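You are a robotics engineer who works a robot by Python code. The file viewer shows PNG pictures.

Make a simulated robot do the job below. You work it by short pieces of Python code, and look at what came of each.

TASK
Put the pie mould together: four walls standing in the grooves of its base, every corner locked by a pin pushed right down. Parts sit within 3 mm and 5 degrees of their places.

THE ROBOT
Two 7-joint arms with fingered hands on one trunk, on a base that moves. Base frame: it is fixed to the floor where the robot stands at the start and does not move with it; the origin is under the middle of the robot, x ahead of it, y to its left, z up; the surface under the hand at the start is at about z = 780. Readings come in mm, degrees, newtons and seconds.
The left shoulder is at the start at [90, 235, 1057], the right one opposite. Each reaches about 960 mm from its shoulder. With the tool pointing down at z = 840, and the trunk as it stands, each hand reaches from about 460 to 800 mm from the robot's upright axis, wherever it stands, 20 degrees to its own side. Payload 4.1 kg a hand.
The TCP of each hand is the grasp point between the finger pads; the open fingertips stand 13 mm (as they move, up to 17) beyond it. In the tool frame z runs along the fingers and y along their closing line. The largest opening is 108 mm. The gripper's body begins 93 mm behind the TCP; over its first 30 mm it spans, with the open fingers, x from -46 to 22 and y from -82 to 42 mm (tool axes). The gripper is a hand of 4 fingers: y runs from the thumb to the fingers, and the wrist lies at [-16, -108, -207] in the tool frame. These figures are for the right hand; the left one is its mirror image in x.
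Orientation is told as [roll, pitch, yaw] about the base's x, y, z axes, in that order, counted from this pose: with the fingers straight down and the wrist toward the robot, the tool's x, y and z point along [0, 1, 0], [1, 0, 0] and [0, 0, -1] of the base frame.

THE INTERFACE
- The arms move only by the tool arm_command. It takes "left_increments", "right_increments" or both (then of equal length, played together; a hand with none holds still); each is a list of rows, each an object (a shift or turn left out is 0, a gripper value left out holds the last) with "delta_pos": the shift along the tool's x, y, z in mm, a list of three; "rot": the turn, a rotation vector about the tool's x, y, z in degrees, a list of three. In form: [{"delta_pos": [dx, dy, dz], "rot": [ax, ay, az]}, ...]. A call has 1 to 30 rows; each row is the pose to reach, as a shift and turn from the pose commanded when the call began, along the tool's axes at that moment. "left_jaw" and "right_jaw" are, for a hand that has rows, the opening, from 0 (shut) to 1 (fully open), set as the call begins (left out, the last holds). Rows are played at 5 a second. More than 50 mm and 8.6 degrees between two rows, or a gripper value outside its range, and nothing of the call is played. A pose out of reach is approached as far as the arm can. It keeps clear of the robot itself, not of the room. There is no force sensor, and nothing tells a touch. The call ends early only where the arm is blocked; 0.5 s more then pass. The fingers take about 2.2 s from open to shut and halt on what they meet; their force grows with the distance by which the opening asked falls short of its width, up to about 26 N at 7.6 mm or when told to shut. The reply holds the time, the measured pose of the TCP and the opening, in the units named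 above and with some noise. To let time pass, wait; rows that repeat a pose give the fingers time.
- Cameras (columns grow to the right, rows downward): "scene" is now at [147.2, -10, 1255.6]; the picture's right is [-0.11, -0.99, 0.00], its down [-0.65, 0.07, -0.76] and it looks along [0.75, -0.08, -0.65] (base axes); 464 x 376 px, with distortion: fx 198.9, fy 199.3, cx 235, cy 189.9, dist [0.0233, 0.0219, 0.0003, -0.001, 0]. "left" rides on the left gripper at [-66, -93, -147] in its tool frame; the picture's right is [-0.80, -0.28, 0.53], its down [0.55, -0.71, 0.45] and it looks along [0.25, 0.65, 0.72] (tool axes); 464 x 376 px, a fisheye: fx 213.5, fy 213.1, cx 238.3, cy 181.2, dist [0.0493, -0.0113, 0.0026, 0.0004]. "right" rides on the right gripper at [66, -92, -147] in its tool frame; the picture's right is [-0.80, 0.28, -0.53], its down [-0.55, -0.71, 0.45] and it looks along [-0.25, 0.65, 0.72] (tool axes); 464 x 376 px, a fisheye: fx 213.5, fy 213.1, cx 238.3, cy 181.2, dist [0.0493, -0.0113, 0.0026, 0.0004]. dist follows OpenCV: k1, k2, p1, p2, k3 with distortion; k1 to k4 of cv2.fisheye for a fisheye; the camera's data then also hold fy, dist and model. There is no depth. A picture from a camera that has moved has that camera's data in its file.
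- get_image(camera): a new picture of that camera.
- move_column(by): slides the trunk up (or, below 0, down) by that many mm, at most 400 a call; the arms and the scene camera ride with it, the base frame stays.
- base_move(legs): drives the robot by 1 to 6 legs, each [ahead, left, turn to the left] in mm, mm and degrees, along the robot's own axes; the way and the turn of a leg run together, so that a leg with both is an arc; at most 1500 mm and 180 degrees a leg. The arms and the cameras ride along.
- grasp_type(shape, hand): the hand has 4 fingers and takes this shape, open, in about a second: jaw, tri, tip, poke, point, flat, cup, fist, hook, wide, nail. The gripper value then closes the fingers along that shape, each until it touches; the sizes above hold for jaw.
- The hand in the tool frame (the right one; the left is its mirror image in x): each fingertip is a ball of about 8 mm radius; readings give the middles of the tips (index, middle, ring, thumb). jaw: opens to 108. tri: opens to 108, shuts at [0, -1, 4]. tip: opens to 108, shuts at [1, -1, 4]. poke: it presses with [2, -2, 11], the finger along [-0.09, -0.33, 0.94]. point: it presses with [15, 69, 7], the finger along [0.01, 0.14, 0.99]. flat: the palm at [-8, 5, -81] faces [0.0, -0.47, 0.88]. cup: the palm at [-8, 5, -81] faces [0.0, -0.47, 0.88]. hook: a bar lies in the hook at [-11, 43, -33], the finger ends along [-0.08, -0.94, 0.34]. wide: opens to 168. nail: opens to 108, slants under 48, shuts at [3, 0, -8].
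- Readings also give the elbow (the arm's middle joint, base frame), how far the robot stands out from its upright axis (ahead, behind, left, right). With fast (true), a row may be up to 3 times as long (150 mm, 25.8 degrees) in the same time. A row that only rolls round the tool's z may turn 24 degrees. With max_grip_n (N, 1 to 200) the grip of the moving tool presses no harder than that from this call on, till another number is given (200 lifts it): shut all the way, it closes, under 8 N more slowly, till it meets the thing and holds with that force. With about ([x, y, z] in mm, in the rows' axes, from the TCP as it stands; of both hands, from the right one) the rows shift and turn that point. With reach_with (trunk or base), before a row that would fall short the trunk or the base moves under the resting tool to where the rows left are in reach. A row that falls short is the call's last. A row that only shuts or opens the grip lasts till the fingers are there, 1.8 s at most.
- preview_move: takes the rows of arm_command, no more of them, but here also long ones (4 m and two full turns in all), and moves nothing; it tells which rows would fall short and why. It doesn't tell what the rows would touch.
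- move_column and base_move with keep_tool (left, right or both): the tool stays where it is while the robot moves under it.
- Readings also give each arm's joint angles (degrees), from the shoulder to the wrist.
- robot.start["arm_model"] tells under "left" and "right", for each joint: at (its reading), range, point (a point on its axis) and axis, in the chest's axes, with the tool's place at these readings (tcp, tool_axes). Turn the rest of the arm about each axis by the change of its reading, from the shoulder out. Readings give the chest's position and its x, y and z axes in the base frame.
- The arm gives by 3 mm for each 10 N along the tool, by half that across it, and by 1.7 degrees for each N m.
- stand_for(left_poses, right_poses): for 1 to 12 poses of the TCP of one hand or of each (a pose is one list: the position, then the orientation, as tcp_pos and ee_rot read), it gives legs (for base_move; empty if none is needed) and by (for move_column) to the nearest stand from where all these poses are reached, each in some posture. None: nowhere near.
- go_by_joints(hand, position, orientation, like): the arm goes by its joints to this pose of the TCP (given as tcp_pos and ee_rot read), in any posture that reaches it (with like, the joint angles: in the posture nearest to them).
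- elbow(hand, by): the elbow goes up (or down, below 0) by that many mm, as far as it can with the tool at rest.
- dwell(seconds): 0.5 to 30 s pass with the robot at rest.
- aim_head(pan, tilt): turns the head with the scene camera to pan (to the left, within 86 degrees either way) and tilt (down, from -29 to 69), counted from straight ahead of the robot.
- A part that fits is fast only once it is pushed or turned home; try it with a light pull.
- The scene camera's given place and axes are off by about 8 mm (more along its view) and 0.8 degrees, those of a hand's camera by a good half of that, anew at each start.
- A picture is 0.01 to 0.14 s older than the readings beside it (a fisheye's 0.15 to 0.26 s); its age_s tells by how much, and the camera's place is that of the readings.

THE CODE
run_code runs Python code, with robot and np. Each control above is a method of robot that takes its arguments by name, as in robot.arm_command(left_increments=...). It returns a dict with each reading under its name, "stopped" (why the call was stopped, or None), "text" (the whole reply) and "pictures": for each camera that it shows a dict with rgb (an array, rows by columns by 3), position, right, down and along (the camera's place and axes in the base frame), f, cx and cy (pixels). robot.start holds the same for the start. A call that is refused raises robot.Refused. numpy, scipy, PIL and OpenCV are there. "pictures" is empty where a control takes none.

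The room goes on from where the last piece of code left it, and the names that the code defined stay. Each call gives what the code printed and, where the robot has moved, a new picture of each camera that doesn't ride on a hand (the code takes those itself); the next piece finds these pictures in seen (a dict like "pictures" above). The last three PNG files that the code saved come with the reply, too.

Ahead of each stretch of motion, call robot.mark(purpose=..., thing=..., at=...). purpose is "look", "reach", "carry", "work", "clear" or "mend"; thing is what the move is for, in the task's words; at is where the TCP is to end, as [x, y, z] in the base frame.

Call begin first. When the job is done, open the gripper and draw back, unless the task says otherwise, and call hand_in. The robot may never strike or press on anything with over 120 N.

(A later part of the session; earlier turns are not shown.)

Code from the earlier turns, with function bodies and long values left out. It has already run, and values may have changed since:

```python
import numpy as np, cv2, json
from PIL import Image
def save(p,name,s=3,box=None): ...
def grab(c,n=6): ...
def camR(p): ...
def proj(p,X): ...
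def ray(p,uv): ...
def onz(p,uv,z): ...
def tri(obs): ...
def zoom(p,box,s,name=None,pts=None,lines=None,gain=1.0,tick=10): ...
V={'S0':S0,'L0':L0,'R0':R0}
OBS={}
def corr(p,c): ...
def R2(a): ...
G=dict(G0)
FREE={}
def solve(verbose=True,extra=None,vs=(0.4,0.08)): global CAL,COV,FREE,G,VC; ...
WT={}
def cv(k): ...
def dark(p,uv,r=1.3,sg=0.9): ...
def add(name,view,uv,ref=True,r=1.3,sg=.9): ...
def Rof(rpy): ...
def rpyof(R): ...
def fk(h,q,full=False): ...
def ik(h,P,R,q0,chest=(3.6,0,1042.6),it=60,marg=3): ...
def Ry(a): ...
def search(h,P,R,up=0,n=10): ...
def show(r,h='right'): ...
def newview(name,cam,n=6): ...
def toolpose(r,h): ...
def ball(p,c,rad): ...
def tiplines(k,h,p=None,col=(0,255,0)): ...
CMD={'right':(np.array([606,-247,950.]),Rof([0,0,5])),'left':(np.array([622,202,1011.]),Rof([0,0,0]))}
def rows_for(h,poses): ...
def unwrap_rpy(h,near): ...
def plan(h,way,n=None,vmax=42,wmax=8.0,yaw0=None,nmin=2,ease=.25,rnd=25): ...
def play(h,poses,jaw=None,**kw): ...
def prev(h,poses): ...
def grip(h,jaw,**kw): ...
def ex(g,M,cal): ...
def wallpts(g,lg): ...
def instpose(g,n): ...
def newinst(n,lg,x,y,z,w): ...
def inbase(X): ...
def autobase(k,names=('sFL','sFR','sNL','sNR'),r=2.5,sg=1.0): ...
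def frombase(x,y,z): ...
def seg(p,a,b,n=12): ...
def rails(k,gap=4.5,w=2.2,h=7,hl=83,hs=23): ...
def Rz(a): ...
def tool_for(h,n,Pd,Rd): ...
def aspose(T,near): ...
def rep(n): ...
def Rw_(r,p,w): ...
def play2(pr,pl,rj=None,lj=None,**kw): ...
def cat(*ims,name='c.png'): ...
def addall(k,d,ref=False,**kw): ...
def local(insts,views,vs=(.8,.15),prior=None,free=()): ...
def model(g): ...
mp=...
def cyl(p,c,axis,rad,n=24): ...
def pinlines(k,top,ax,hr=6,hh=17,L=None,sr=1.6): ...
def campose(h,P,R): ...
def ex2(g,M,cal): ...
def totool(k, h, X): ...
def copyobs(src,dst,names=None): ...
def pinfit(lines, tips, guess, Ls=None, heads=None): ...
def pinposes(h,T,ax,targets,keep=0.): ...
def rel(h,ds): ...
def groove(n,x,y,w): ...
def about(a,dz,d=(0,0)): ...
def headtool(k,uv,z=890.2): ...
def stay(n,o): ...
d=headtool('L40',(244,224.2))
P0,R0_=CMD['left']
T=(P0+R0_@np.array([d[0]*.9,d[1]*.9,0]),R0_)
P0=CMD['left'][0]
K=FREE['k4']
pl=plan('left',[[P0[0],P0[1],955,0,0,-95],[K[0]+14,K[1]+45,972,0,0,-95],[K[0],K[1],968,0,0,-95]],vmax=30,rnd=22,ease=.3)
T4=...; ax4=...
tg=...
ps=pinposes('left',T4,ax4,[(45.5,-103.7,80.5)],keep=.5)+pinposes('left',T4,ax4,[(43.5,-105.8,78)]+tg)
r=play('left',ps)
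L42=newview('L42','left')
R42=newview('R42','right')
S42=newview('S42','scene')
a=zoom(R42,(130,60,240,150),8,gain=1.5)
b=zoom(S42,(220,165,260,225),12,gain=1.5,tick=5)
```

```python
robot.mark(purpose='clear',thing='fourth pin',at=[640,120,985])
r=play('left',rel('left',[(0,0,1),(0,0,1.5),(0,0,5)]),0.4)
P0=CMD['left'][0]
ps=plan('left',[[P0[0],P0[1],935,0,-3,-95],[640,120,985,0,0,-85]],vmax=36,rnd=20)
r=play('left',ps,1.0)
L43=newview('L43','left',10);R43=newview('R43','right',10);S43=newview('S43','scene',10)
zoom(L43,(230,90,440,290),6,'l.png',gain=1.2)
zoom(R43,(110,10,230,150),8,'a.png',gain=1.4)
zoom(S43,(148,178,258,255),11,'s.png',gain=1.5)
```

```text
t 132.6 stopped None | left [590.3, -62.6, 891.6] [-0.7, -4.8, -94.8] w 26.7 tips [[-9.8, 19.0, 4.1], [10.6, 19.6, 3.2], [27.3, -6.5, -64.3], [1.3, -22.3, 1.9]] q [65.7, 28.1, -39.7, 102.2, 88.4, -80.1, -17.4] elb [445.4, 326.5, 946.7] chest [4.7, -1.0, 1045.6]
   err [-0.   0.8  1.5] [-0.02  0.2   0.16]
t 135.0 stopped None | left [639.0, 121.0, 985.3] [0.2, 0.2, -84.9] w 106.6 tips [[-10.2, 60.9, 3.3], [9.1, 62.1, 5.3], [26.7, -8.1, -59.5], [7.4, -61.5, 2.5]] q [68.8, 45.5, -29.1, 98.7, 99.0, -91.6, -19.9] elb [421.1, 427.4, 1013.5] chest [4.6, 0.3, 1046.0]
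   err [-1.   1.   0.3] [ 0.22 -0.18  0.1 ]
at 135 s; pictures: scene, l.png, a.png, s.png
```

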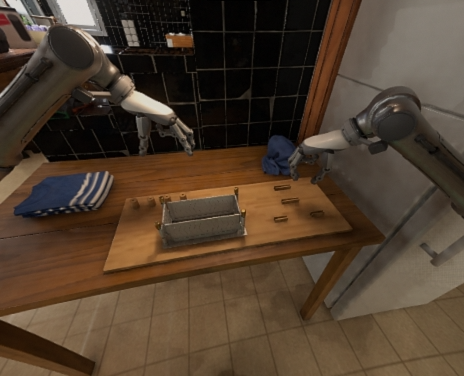

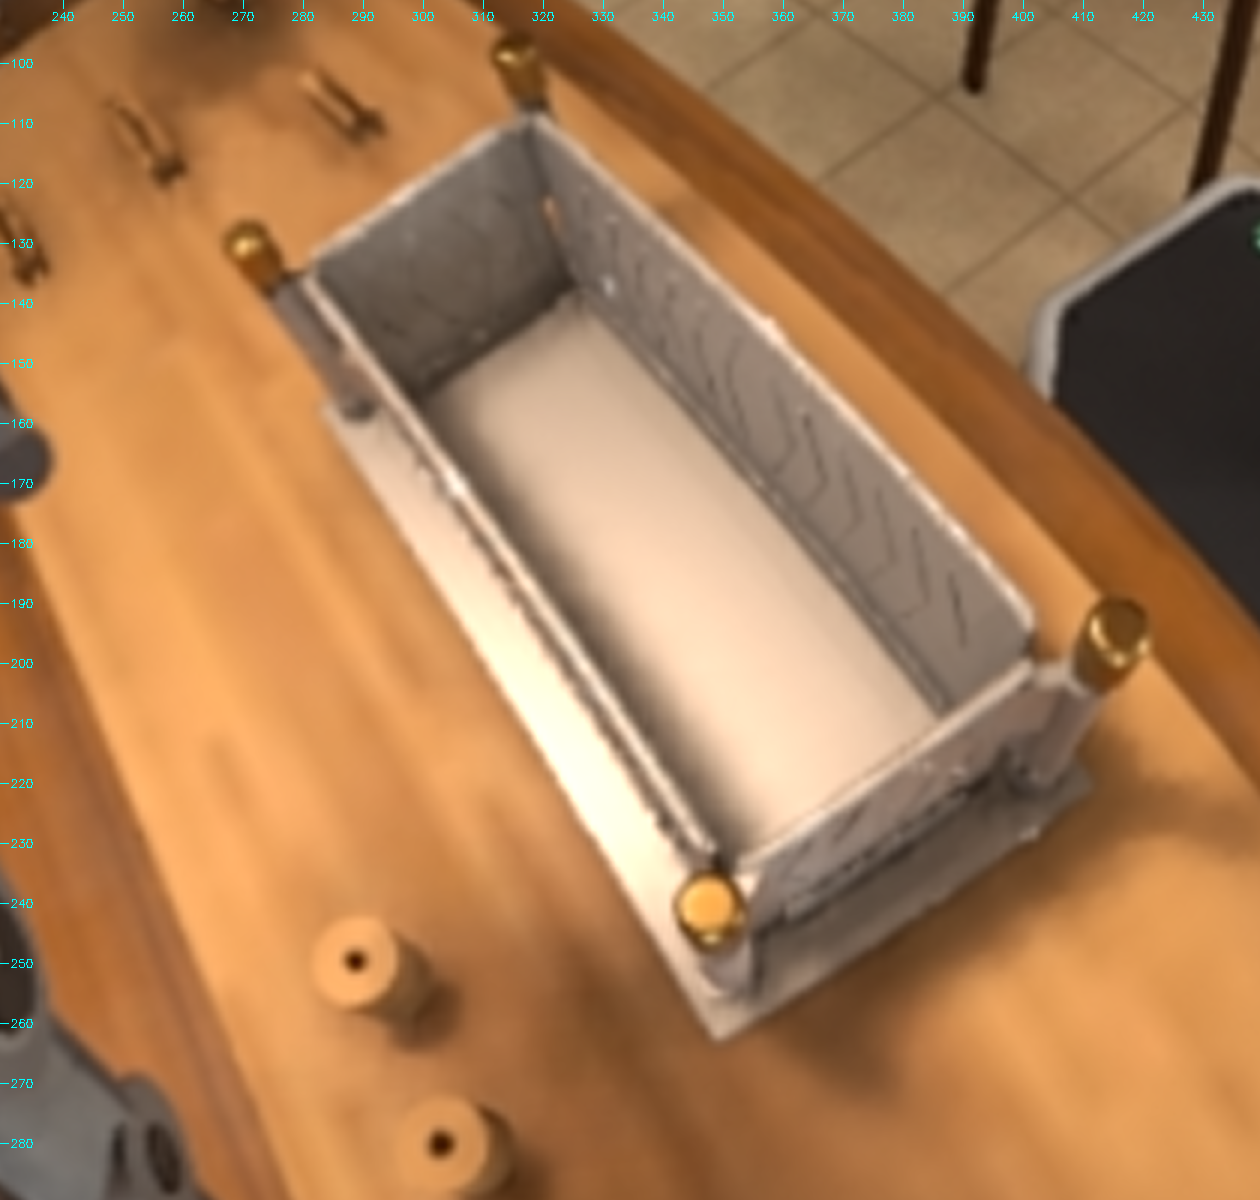

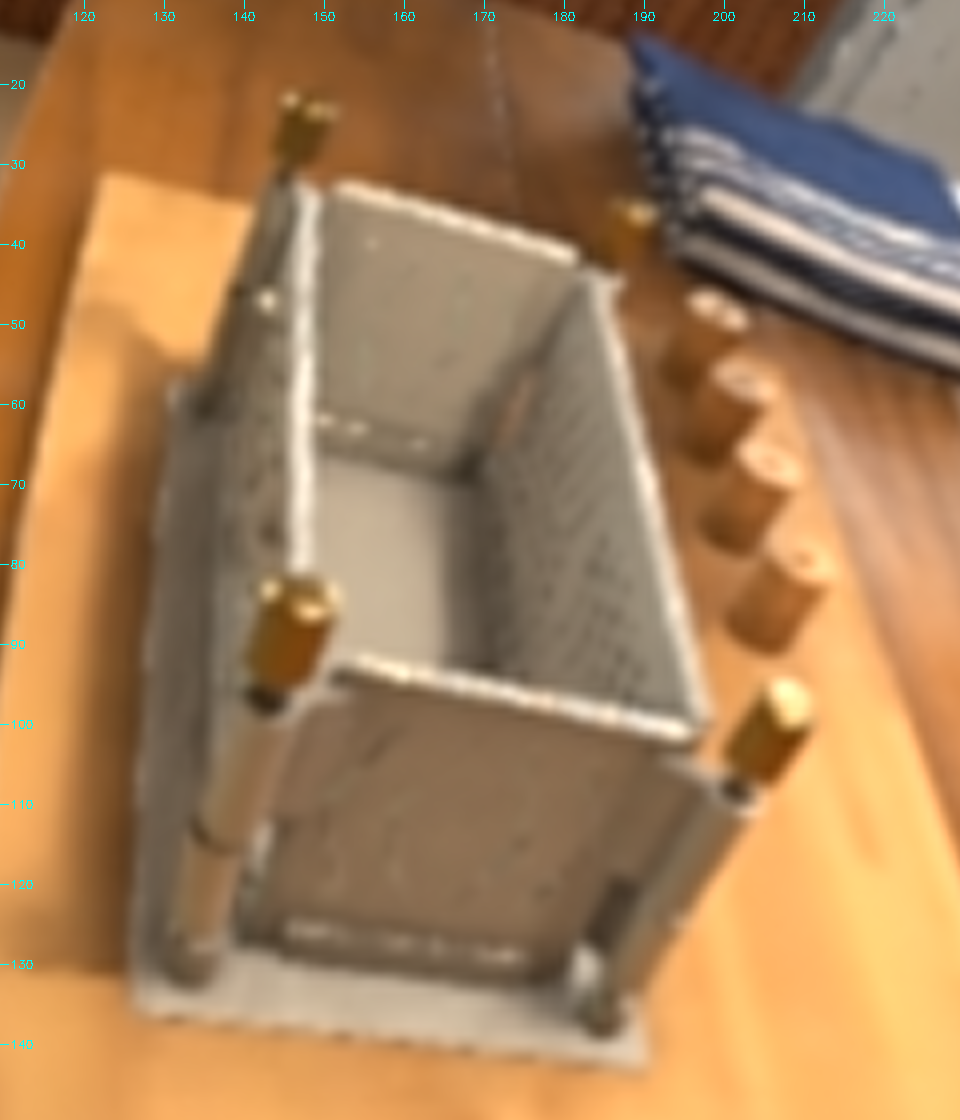

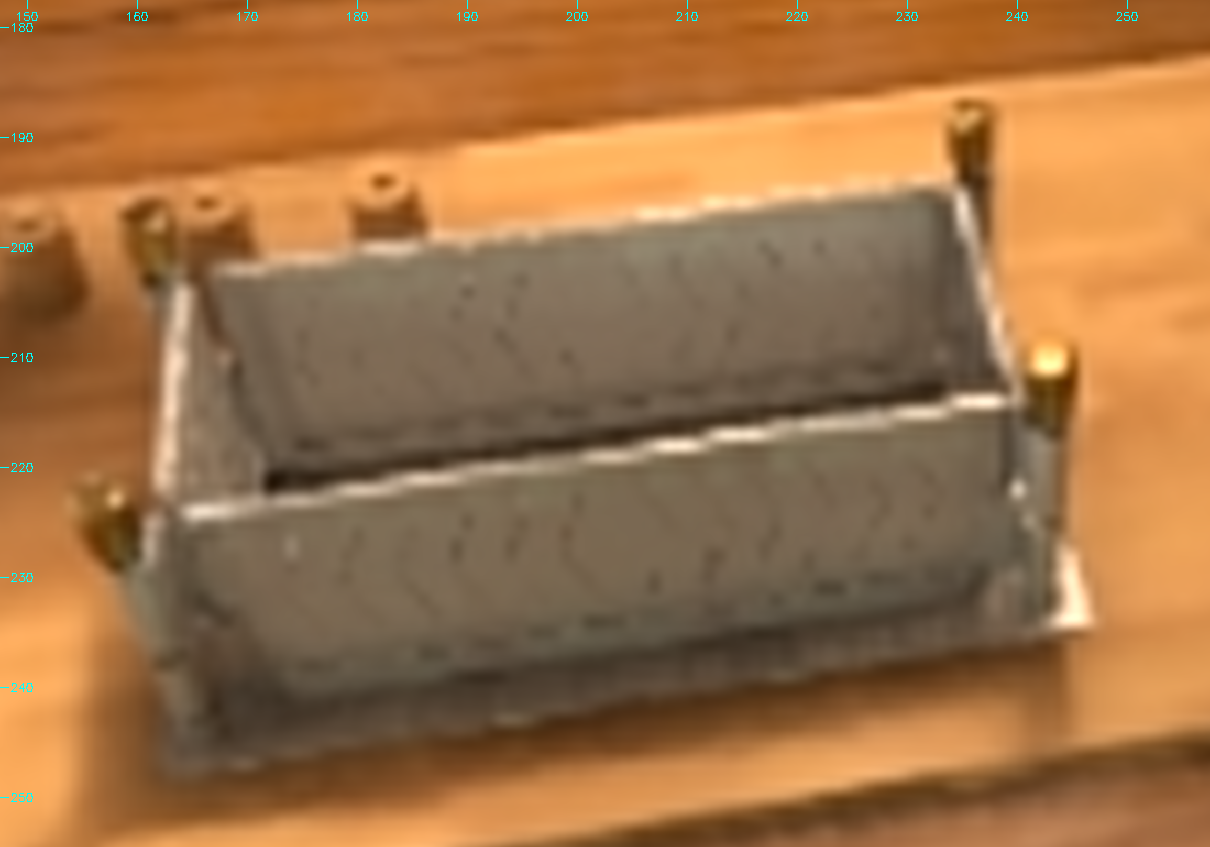

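```python
print([n for n in OBS if any(k in OBS[n] for k in ('L43','R43','S43'))])
addall('L43',{'fFL':(347.6,240.2),'fNL':(415.6,194.3),'fNR':(315.5,98.3),'fFR':(270.4,129.6),'pFL':(349.3,263.3),'pNL':(412,221),'pFR':(283,157.3),'h4':(288.8,249.6),'h3':(303,280)})
addall('R43',{'fNR':(147,84),'fFR':(208.3,96.8),'fNL':(148,22.5),'fFL':(188.7,36),'pNR':(125.6,136.5),'pFR':(190.8,143.2),'h4':(210,79.2),'h3':(206,67.3)})
addall('S43',{'fFL':(160.8,197),'fNL':(156.8,222.3),'fNR':(243,210.3),'fFR':(235.8,188),'pNR':(247,234.6),'h4':(182.3,194.2),'h3':(166.3,196.2)})
local([],['L43','R43','S43'],vs=(1.2,.15),free=['fFL','fNL','fNR','fFR'])
for c_ in ('left','right','scene'):
    im=robot.get_image(camera=c_)['pictures'][c_]['rgb']
    Image.fromarray(im).resize((1392,1128),Image.LANCZOS).save(f'final_{c_}.png')
```

```text
[]
L43 [-0.17 -0.54  0.6   0.05  0.02  0.05] {'pFL': [-0.8, 0.4]}
R43 [-0.13  0.38  0.4  -0.06 -0.04  0.01] {}
S43 [-0.31 -0.24 -0.2   0.07 -0.05  0.  ] {}
fFL [571.13 144.65 892.19] base [ 42.7  106.42  93.17] sd [0.65 0.69 1.23]
fNL [481.41 138.67 892.62] base [-47.2  108.51  93.59] sd [0.73 0.71 1.07]
fNR [501.93 -71.74 891.38] base [ -45.63 -102.89   92.36] sd [0.72 0.99 0.88]
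fFR [592.53 -62.46 892.68] base [  45.44 -101.77   93.66] sd [0.79 1.01 0.92]
at 135 s; pictures: final_left.png, final_right.png, final_scene.png
```

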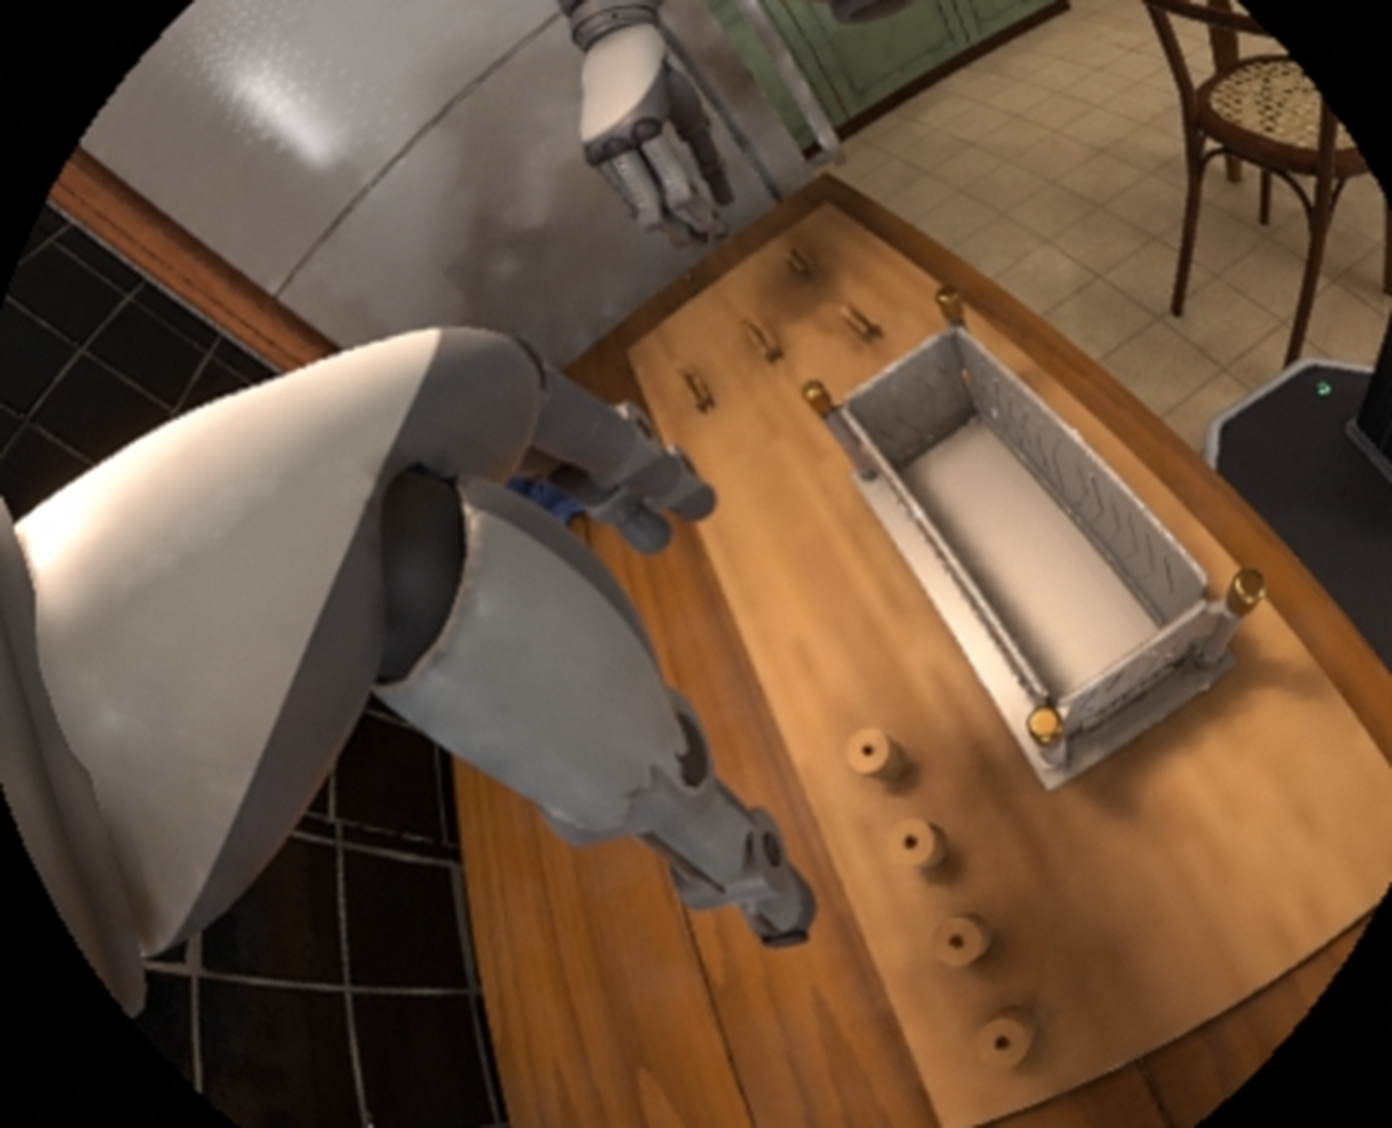

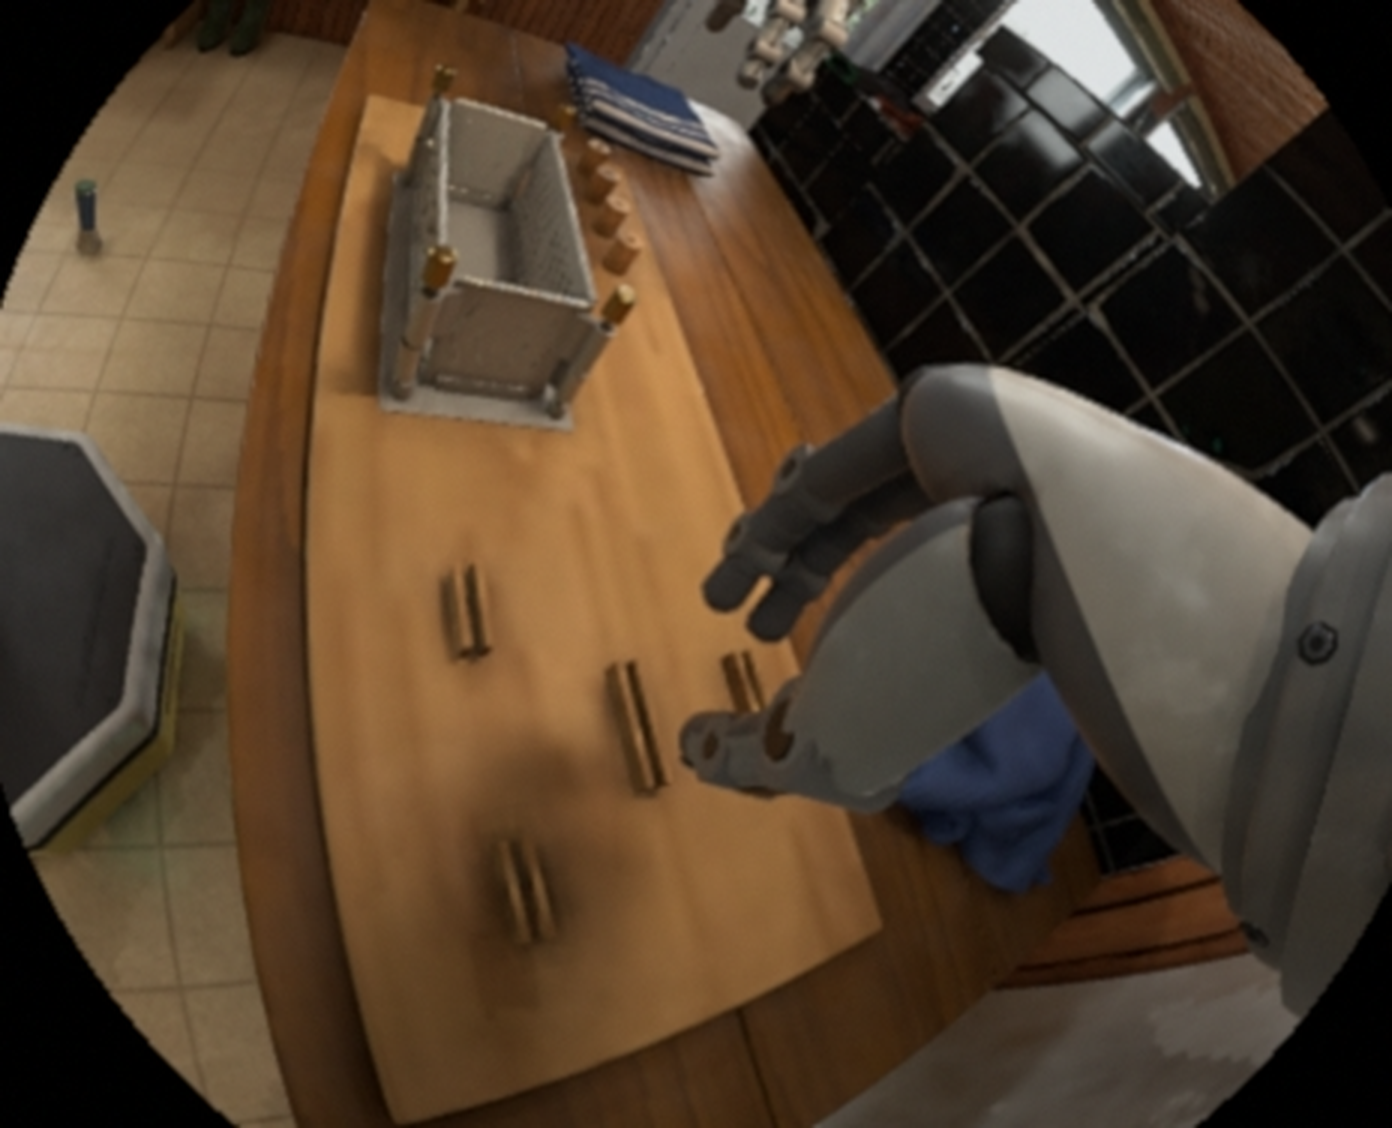

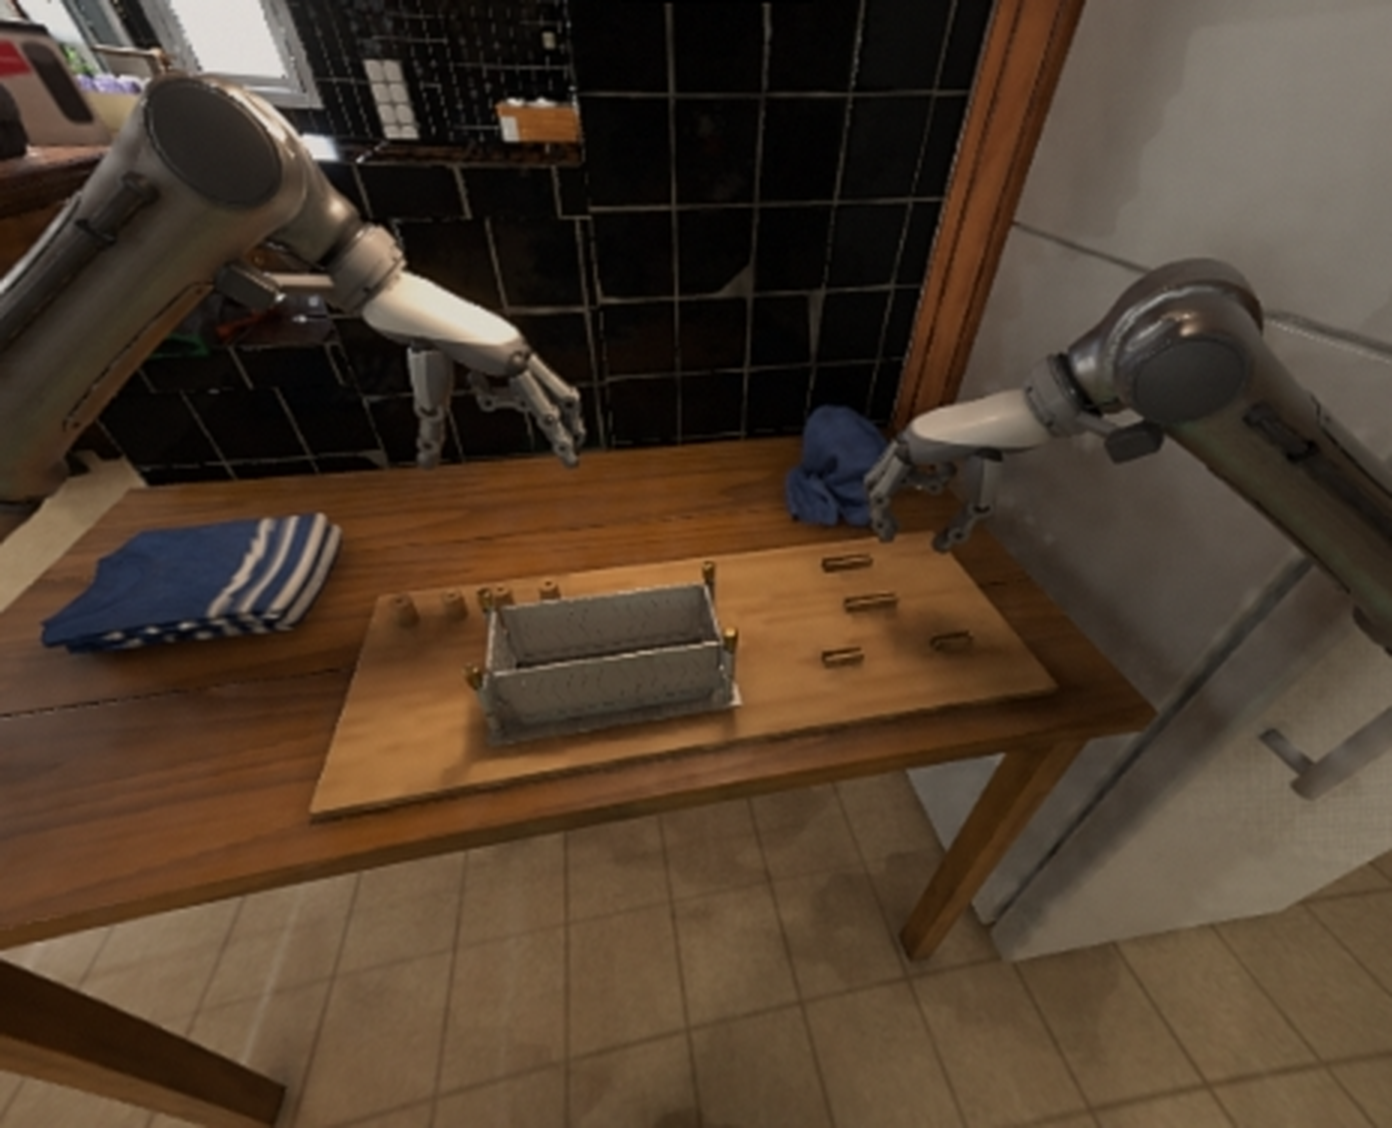

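```python
print({k:round(float(v),1) for k,v in G.items()})
print({k:np.round(v,1).tolist() for k,v in FREE.items()})
zoom(V['R43'],(115,65,225,150),12,'z1.png',gain=1.5)
zoom(V['L43'],(330,180,430,270),12,'z2.png',gain=1.3)
```

```text
{'bx': 538.1, 'by': 34.8, 'byaw': 5.1, 'sa': 104.6, 'sb': 44.9, 'zs': 811.1, 'zp': 799.0, 'pa': 116.1, 'pb': 55.8, 'hx': 645.2, 'hy': 179.6, 'hyaw': 5.0, 'hd': 49.8, 'zh': 829.1, 'e': 7.5, 'ztop': 872.6, 'zkl': 834.5, 'zks': 866.5, 'Ax': 682.5, 'Ay': -241.9, 'Ayaw': 5.3, 'Bx': 612.9, 'By': -248.1, 'Byaw': 5.0, 'Cx': 538.3, 'Cy': -195.3, 'Cyaw': 5.1, 'Dx': 550.0, 'Dy': -314.1, 'Dyaw': 5.3, 'll': 93.9, 'ls': 34.1, 'Alean': -2.7, 'Blean': -3.2, 'Clean': -4.2, 'Dlean': -5.0, 'H': 75.3, 'W1_x': 499.4, 'W1_y': 32.1, 'W1_z': 826.0, 'W1_r': 2.0, 'W1_p': 1.7, 'W1_w': 8.2, 'W4_x': 584.3, 'W4_y': 33.0, 'W4_z': 825.6, 'W4_r': 0.2, 'W4_p': 6.1, 'W4_w': 184.9, 'N_x': 501.2, 'N_y': 30.9, 'N_z': 799.9, 'N_r': 0.1, 'N_p': -1.7, 'N_w': 5.3, 'F_x': 575.4, 'F_y': 37.9, 'F_z': 800.2, 'F_r': -0.0, 'F_p': -2.3, 'F_w': 185.4, 'SL_x': 529.7, 'SL_y': 131.5, 'SL_z': 799.5, 'SL_r': 0.1, 'SL_p': -3.6, 'SL_w': -85.1, 'SR_x': 546.3, 'SR_y': -61.9, 'SR_z': 799.8, 'SR_r': 0.0, 'SR_p': -3.5, 'SR_w': 95.2, 'SL2_x': 530.5, 'SL2_y': 131.6, 'SL2_z': 799.6, 'SL2_r': 0.1, 'SL2_p': -2.4, 'SL2_w': -85.1, 'N2_x': 501.2, 'N2_y': 31.1, 'N2_z': 800.0, 'N2_r': -0.0, 'N2_p': -2.6, 'N2_w': 5.3, 'F2_x': 575.4, 'F2_y': 38.1, 'F2_z': 800.1, 'F2_r': -0.0, 'F2_p': -0.1, 'F2_w': 185.4}
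{'p1': [636.6, 252.0, 890.1], 'p2': [644.8, 205.0, 890.1], 'p3': [645.5, 156.3, 890.3], 'p4': [651.9, 102.1, 890.4], 'q1': [571.1, 144.8, 892.0], 'q2': [482.7, 136.6, 891.9], 'q3': [501.9, -73.8, 898.5], 'q3b': [499.7, -73.1, 892.4], 'k4': [590.6, -66.9, 869.6], 'fFL': [571.1, 144.6, 892.2], 'fNL': [481.4, 138.7, 892.6], 'fNR': [501.9, -71.7, 891.4], 'fFR': [592.5, -62.5, 892.7]}
at 135 s; pictures: z1.png, z2.png
```

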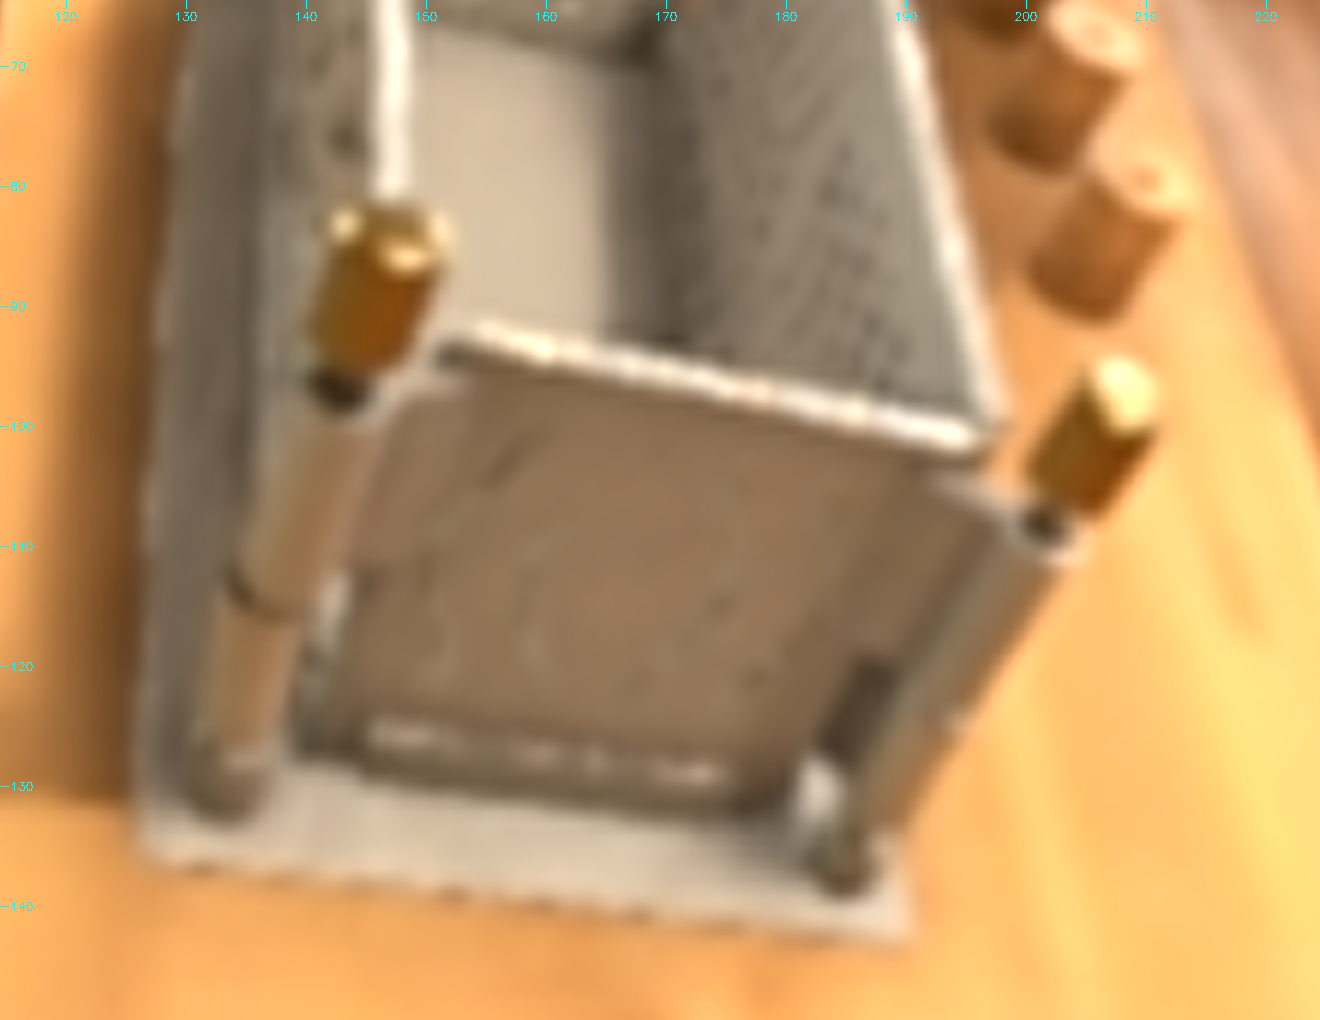

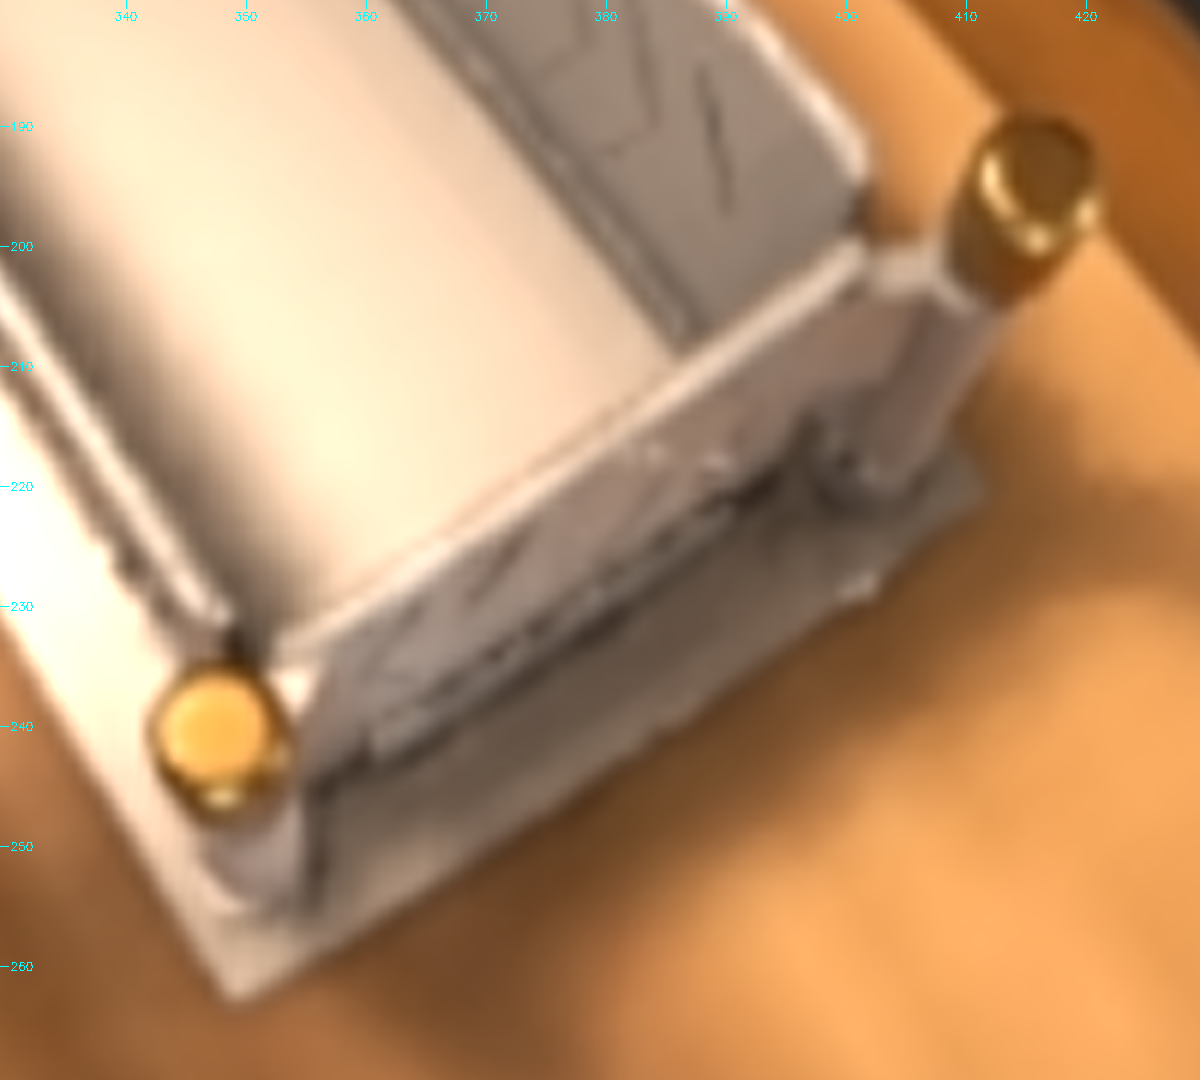

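Request:
hand_in()

```text
Handed in.
```

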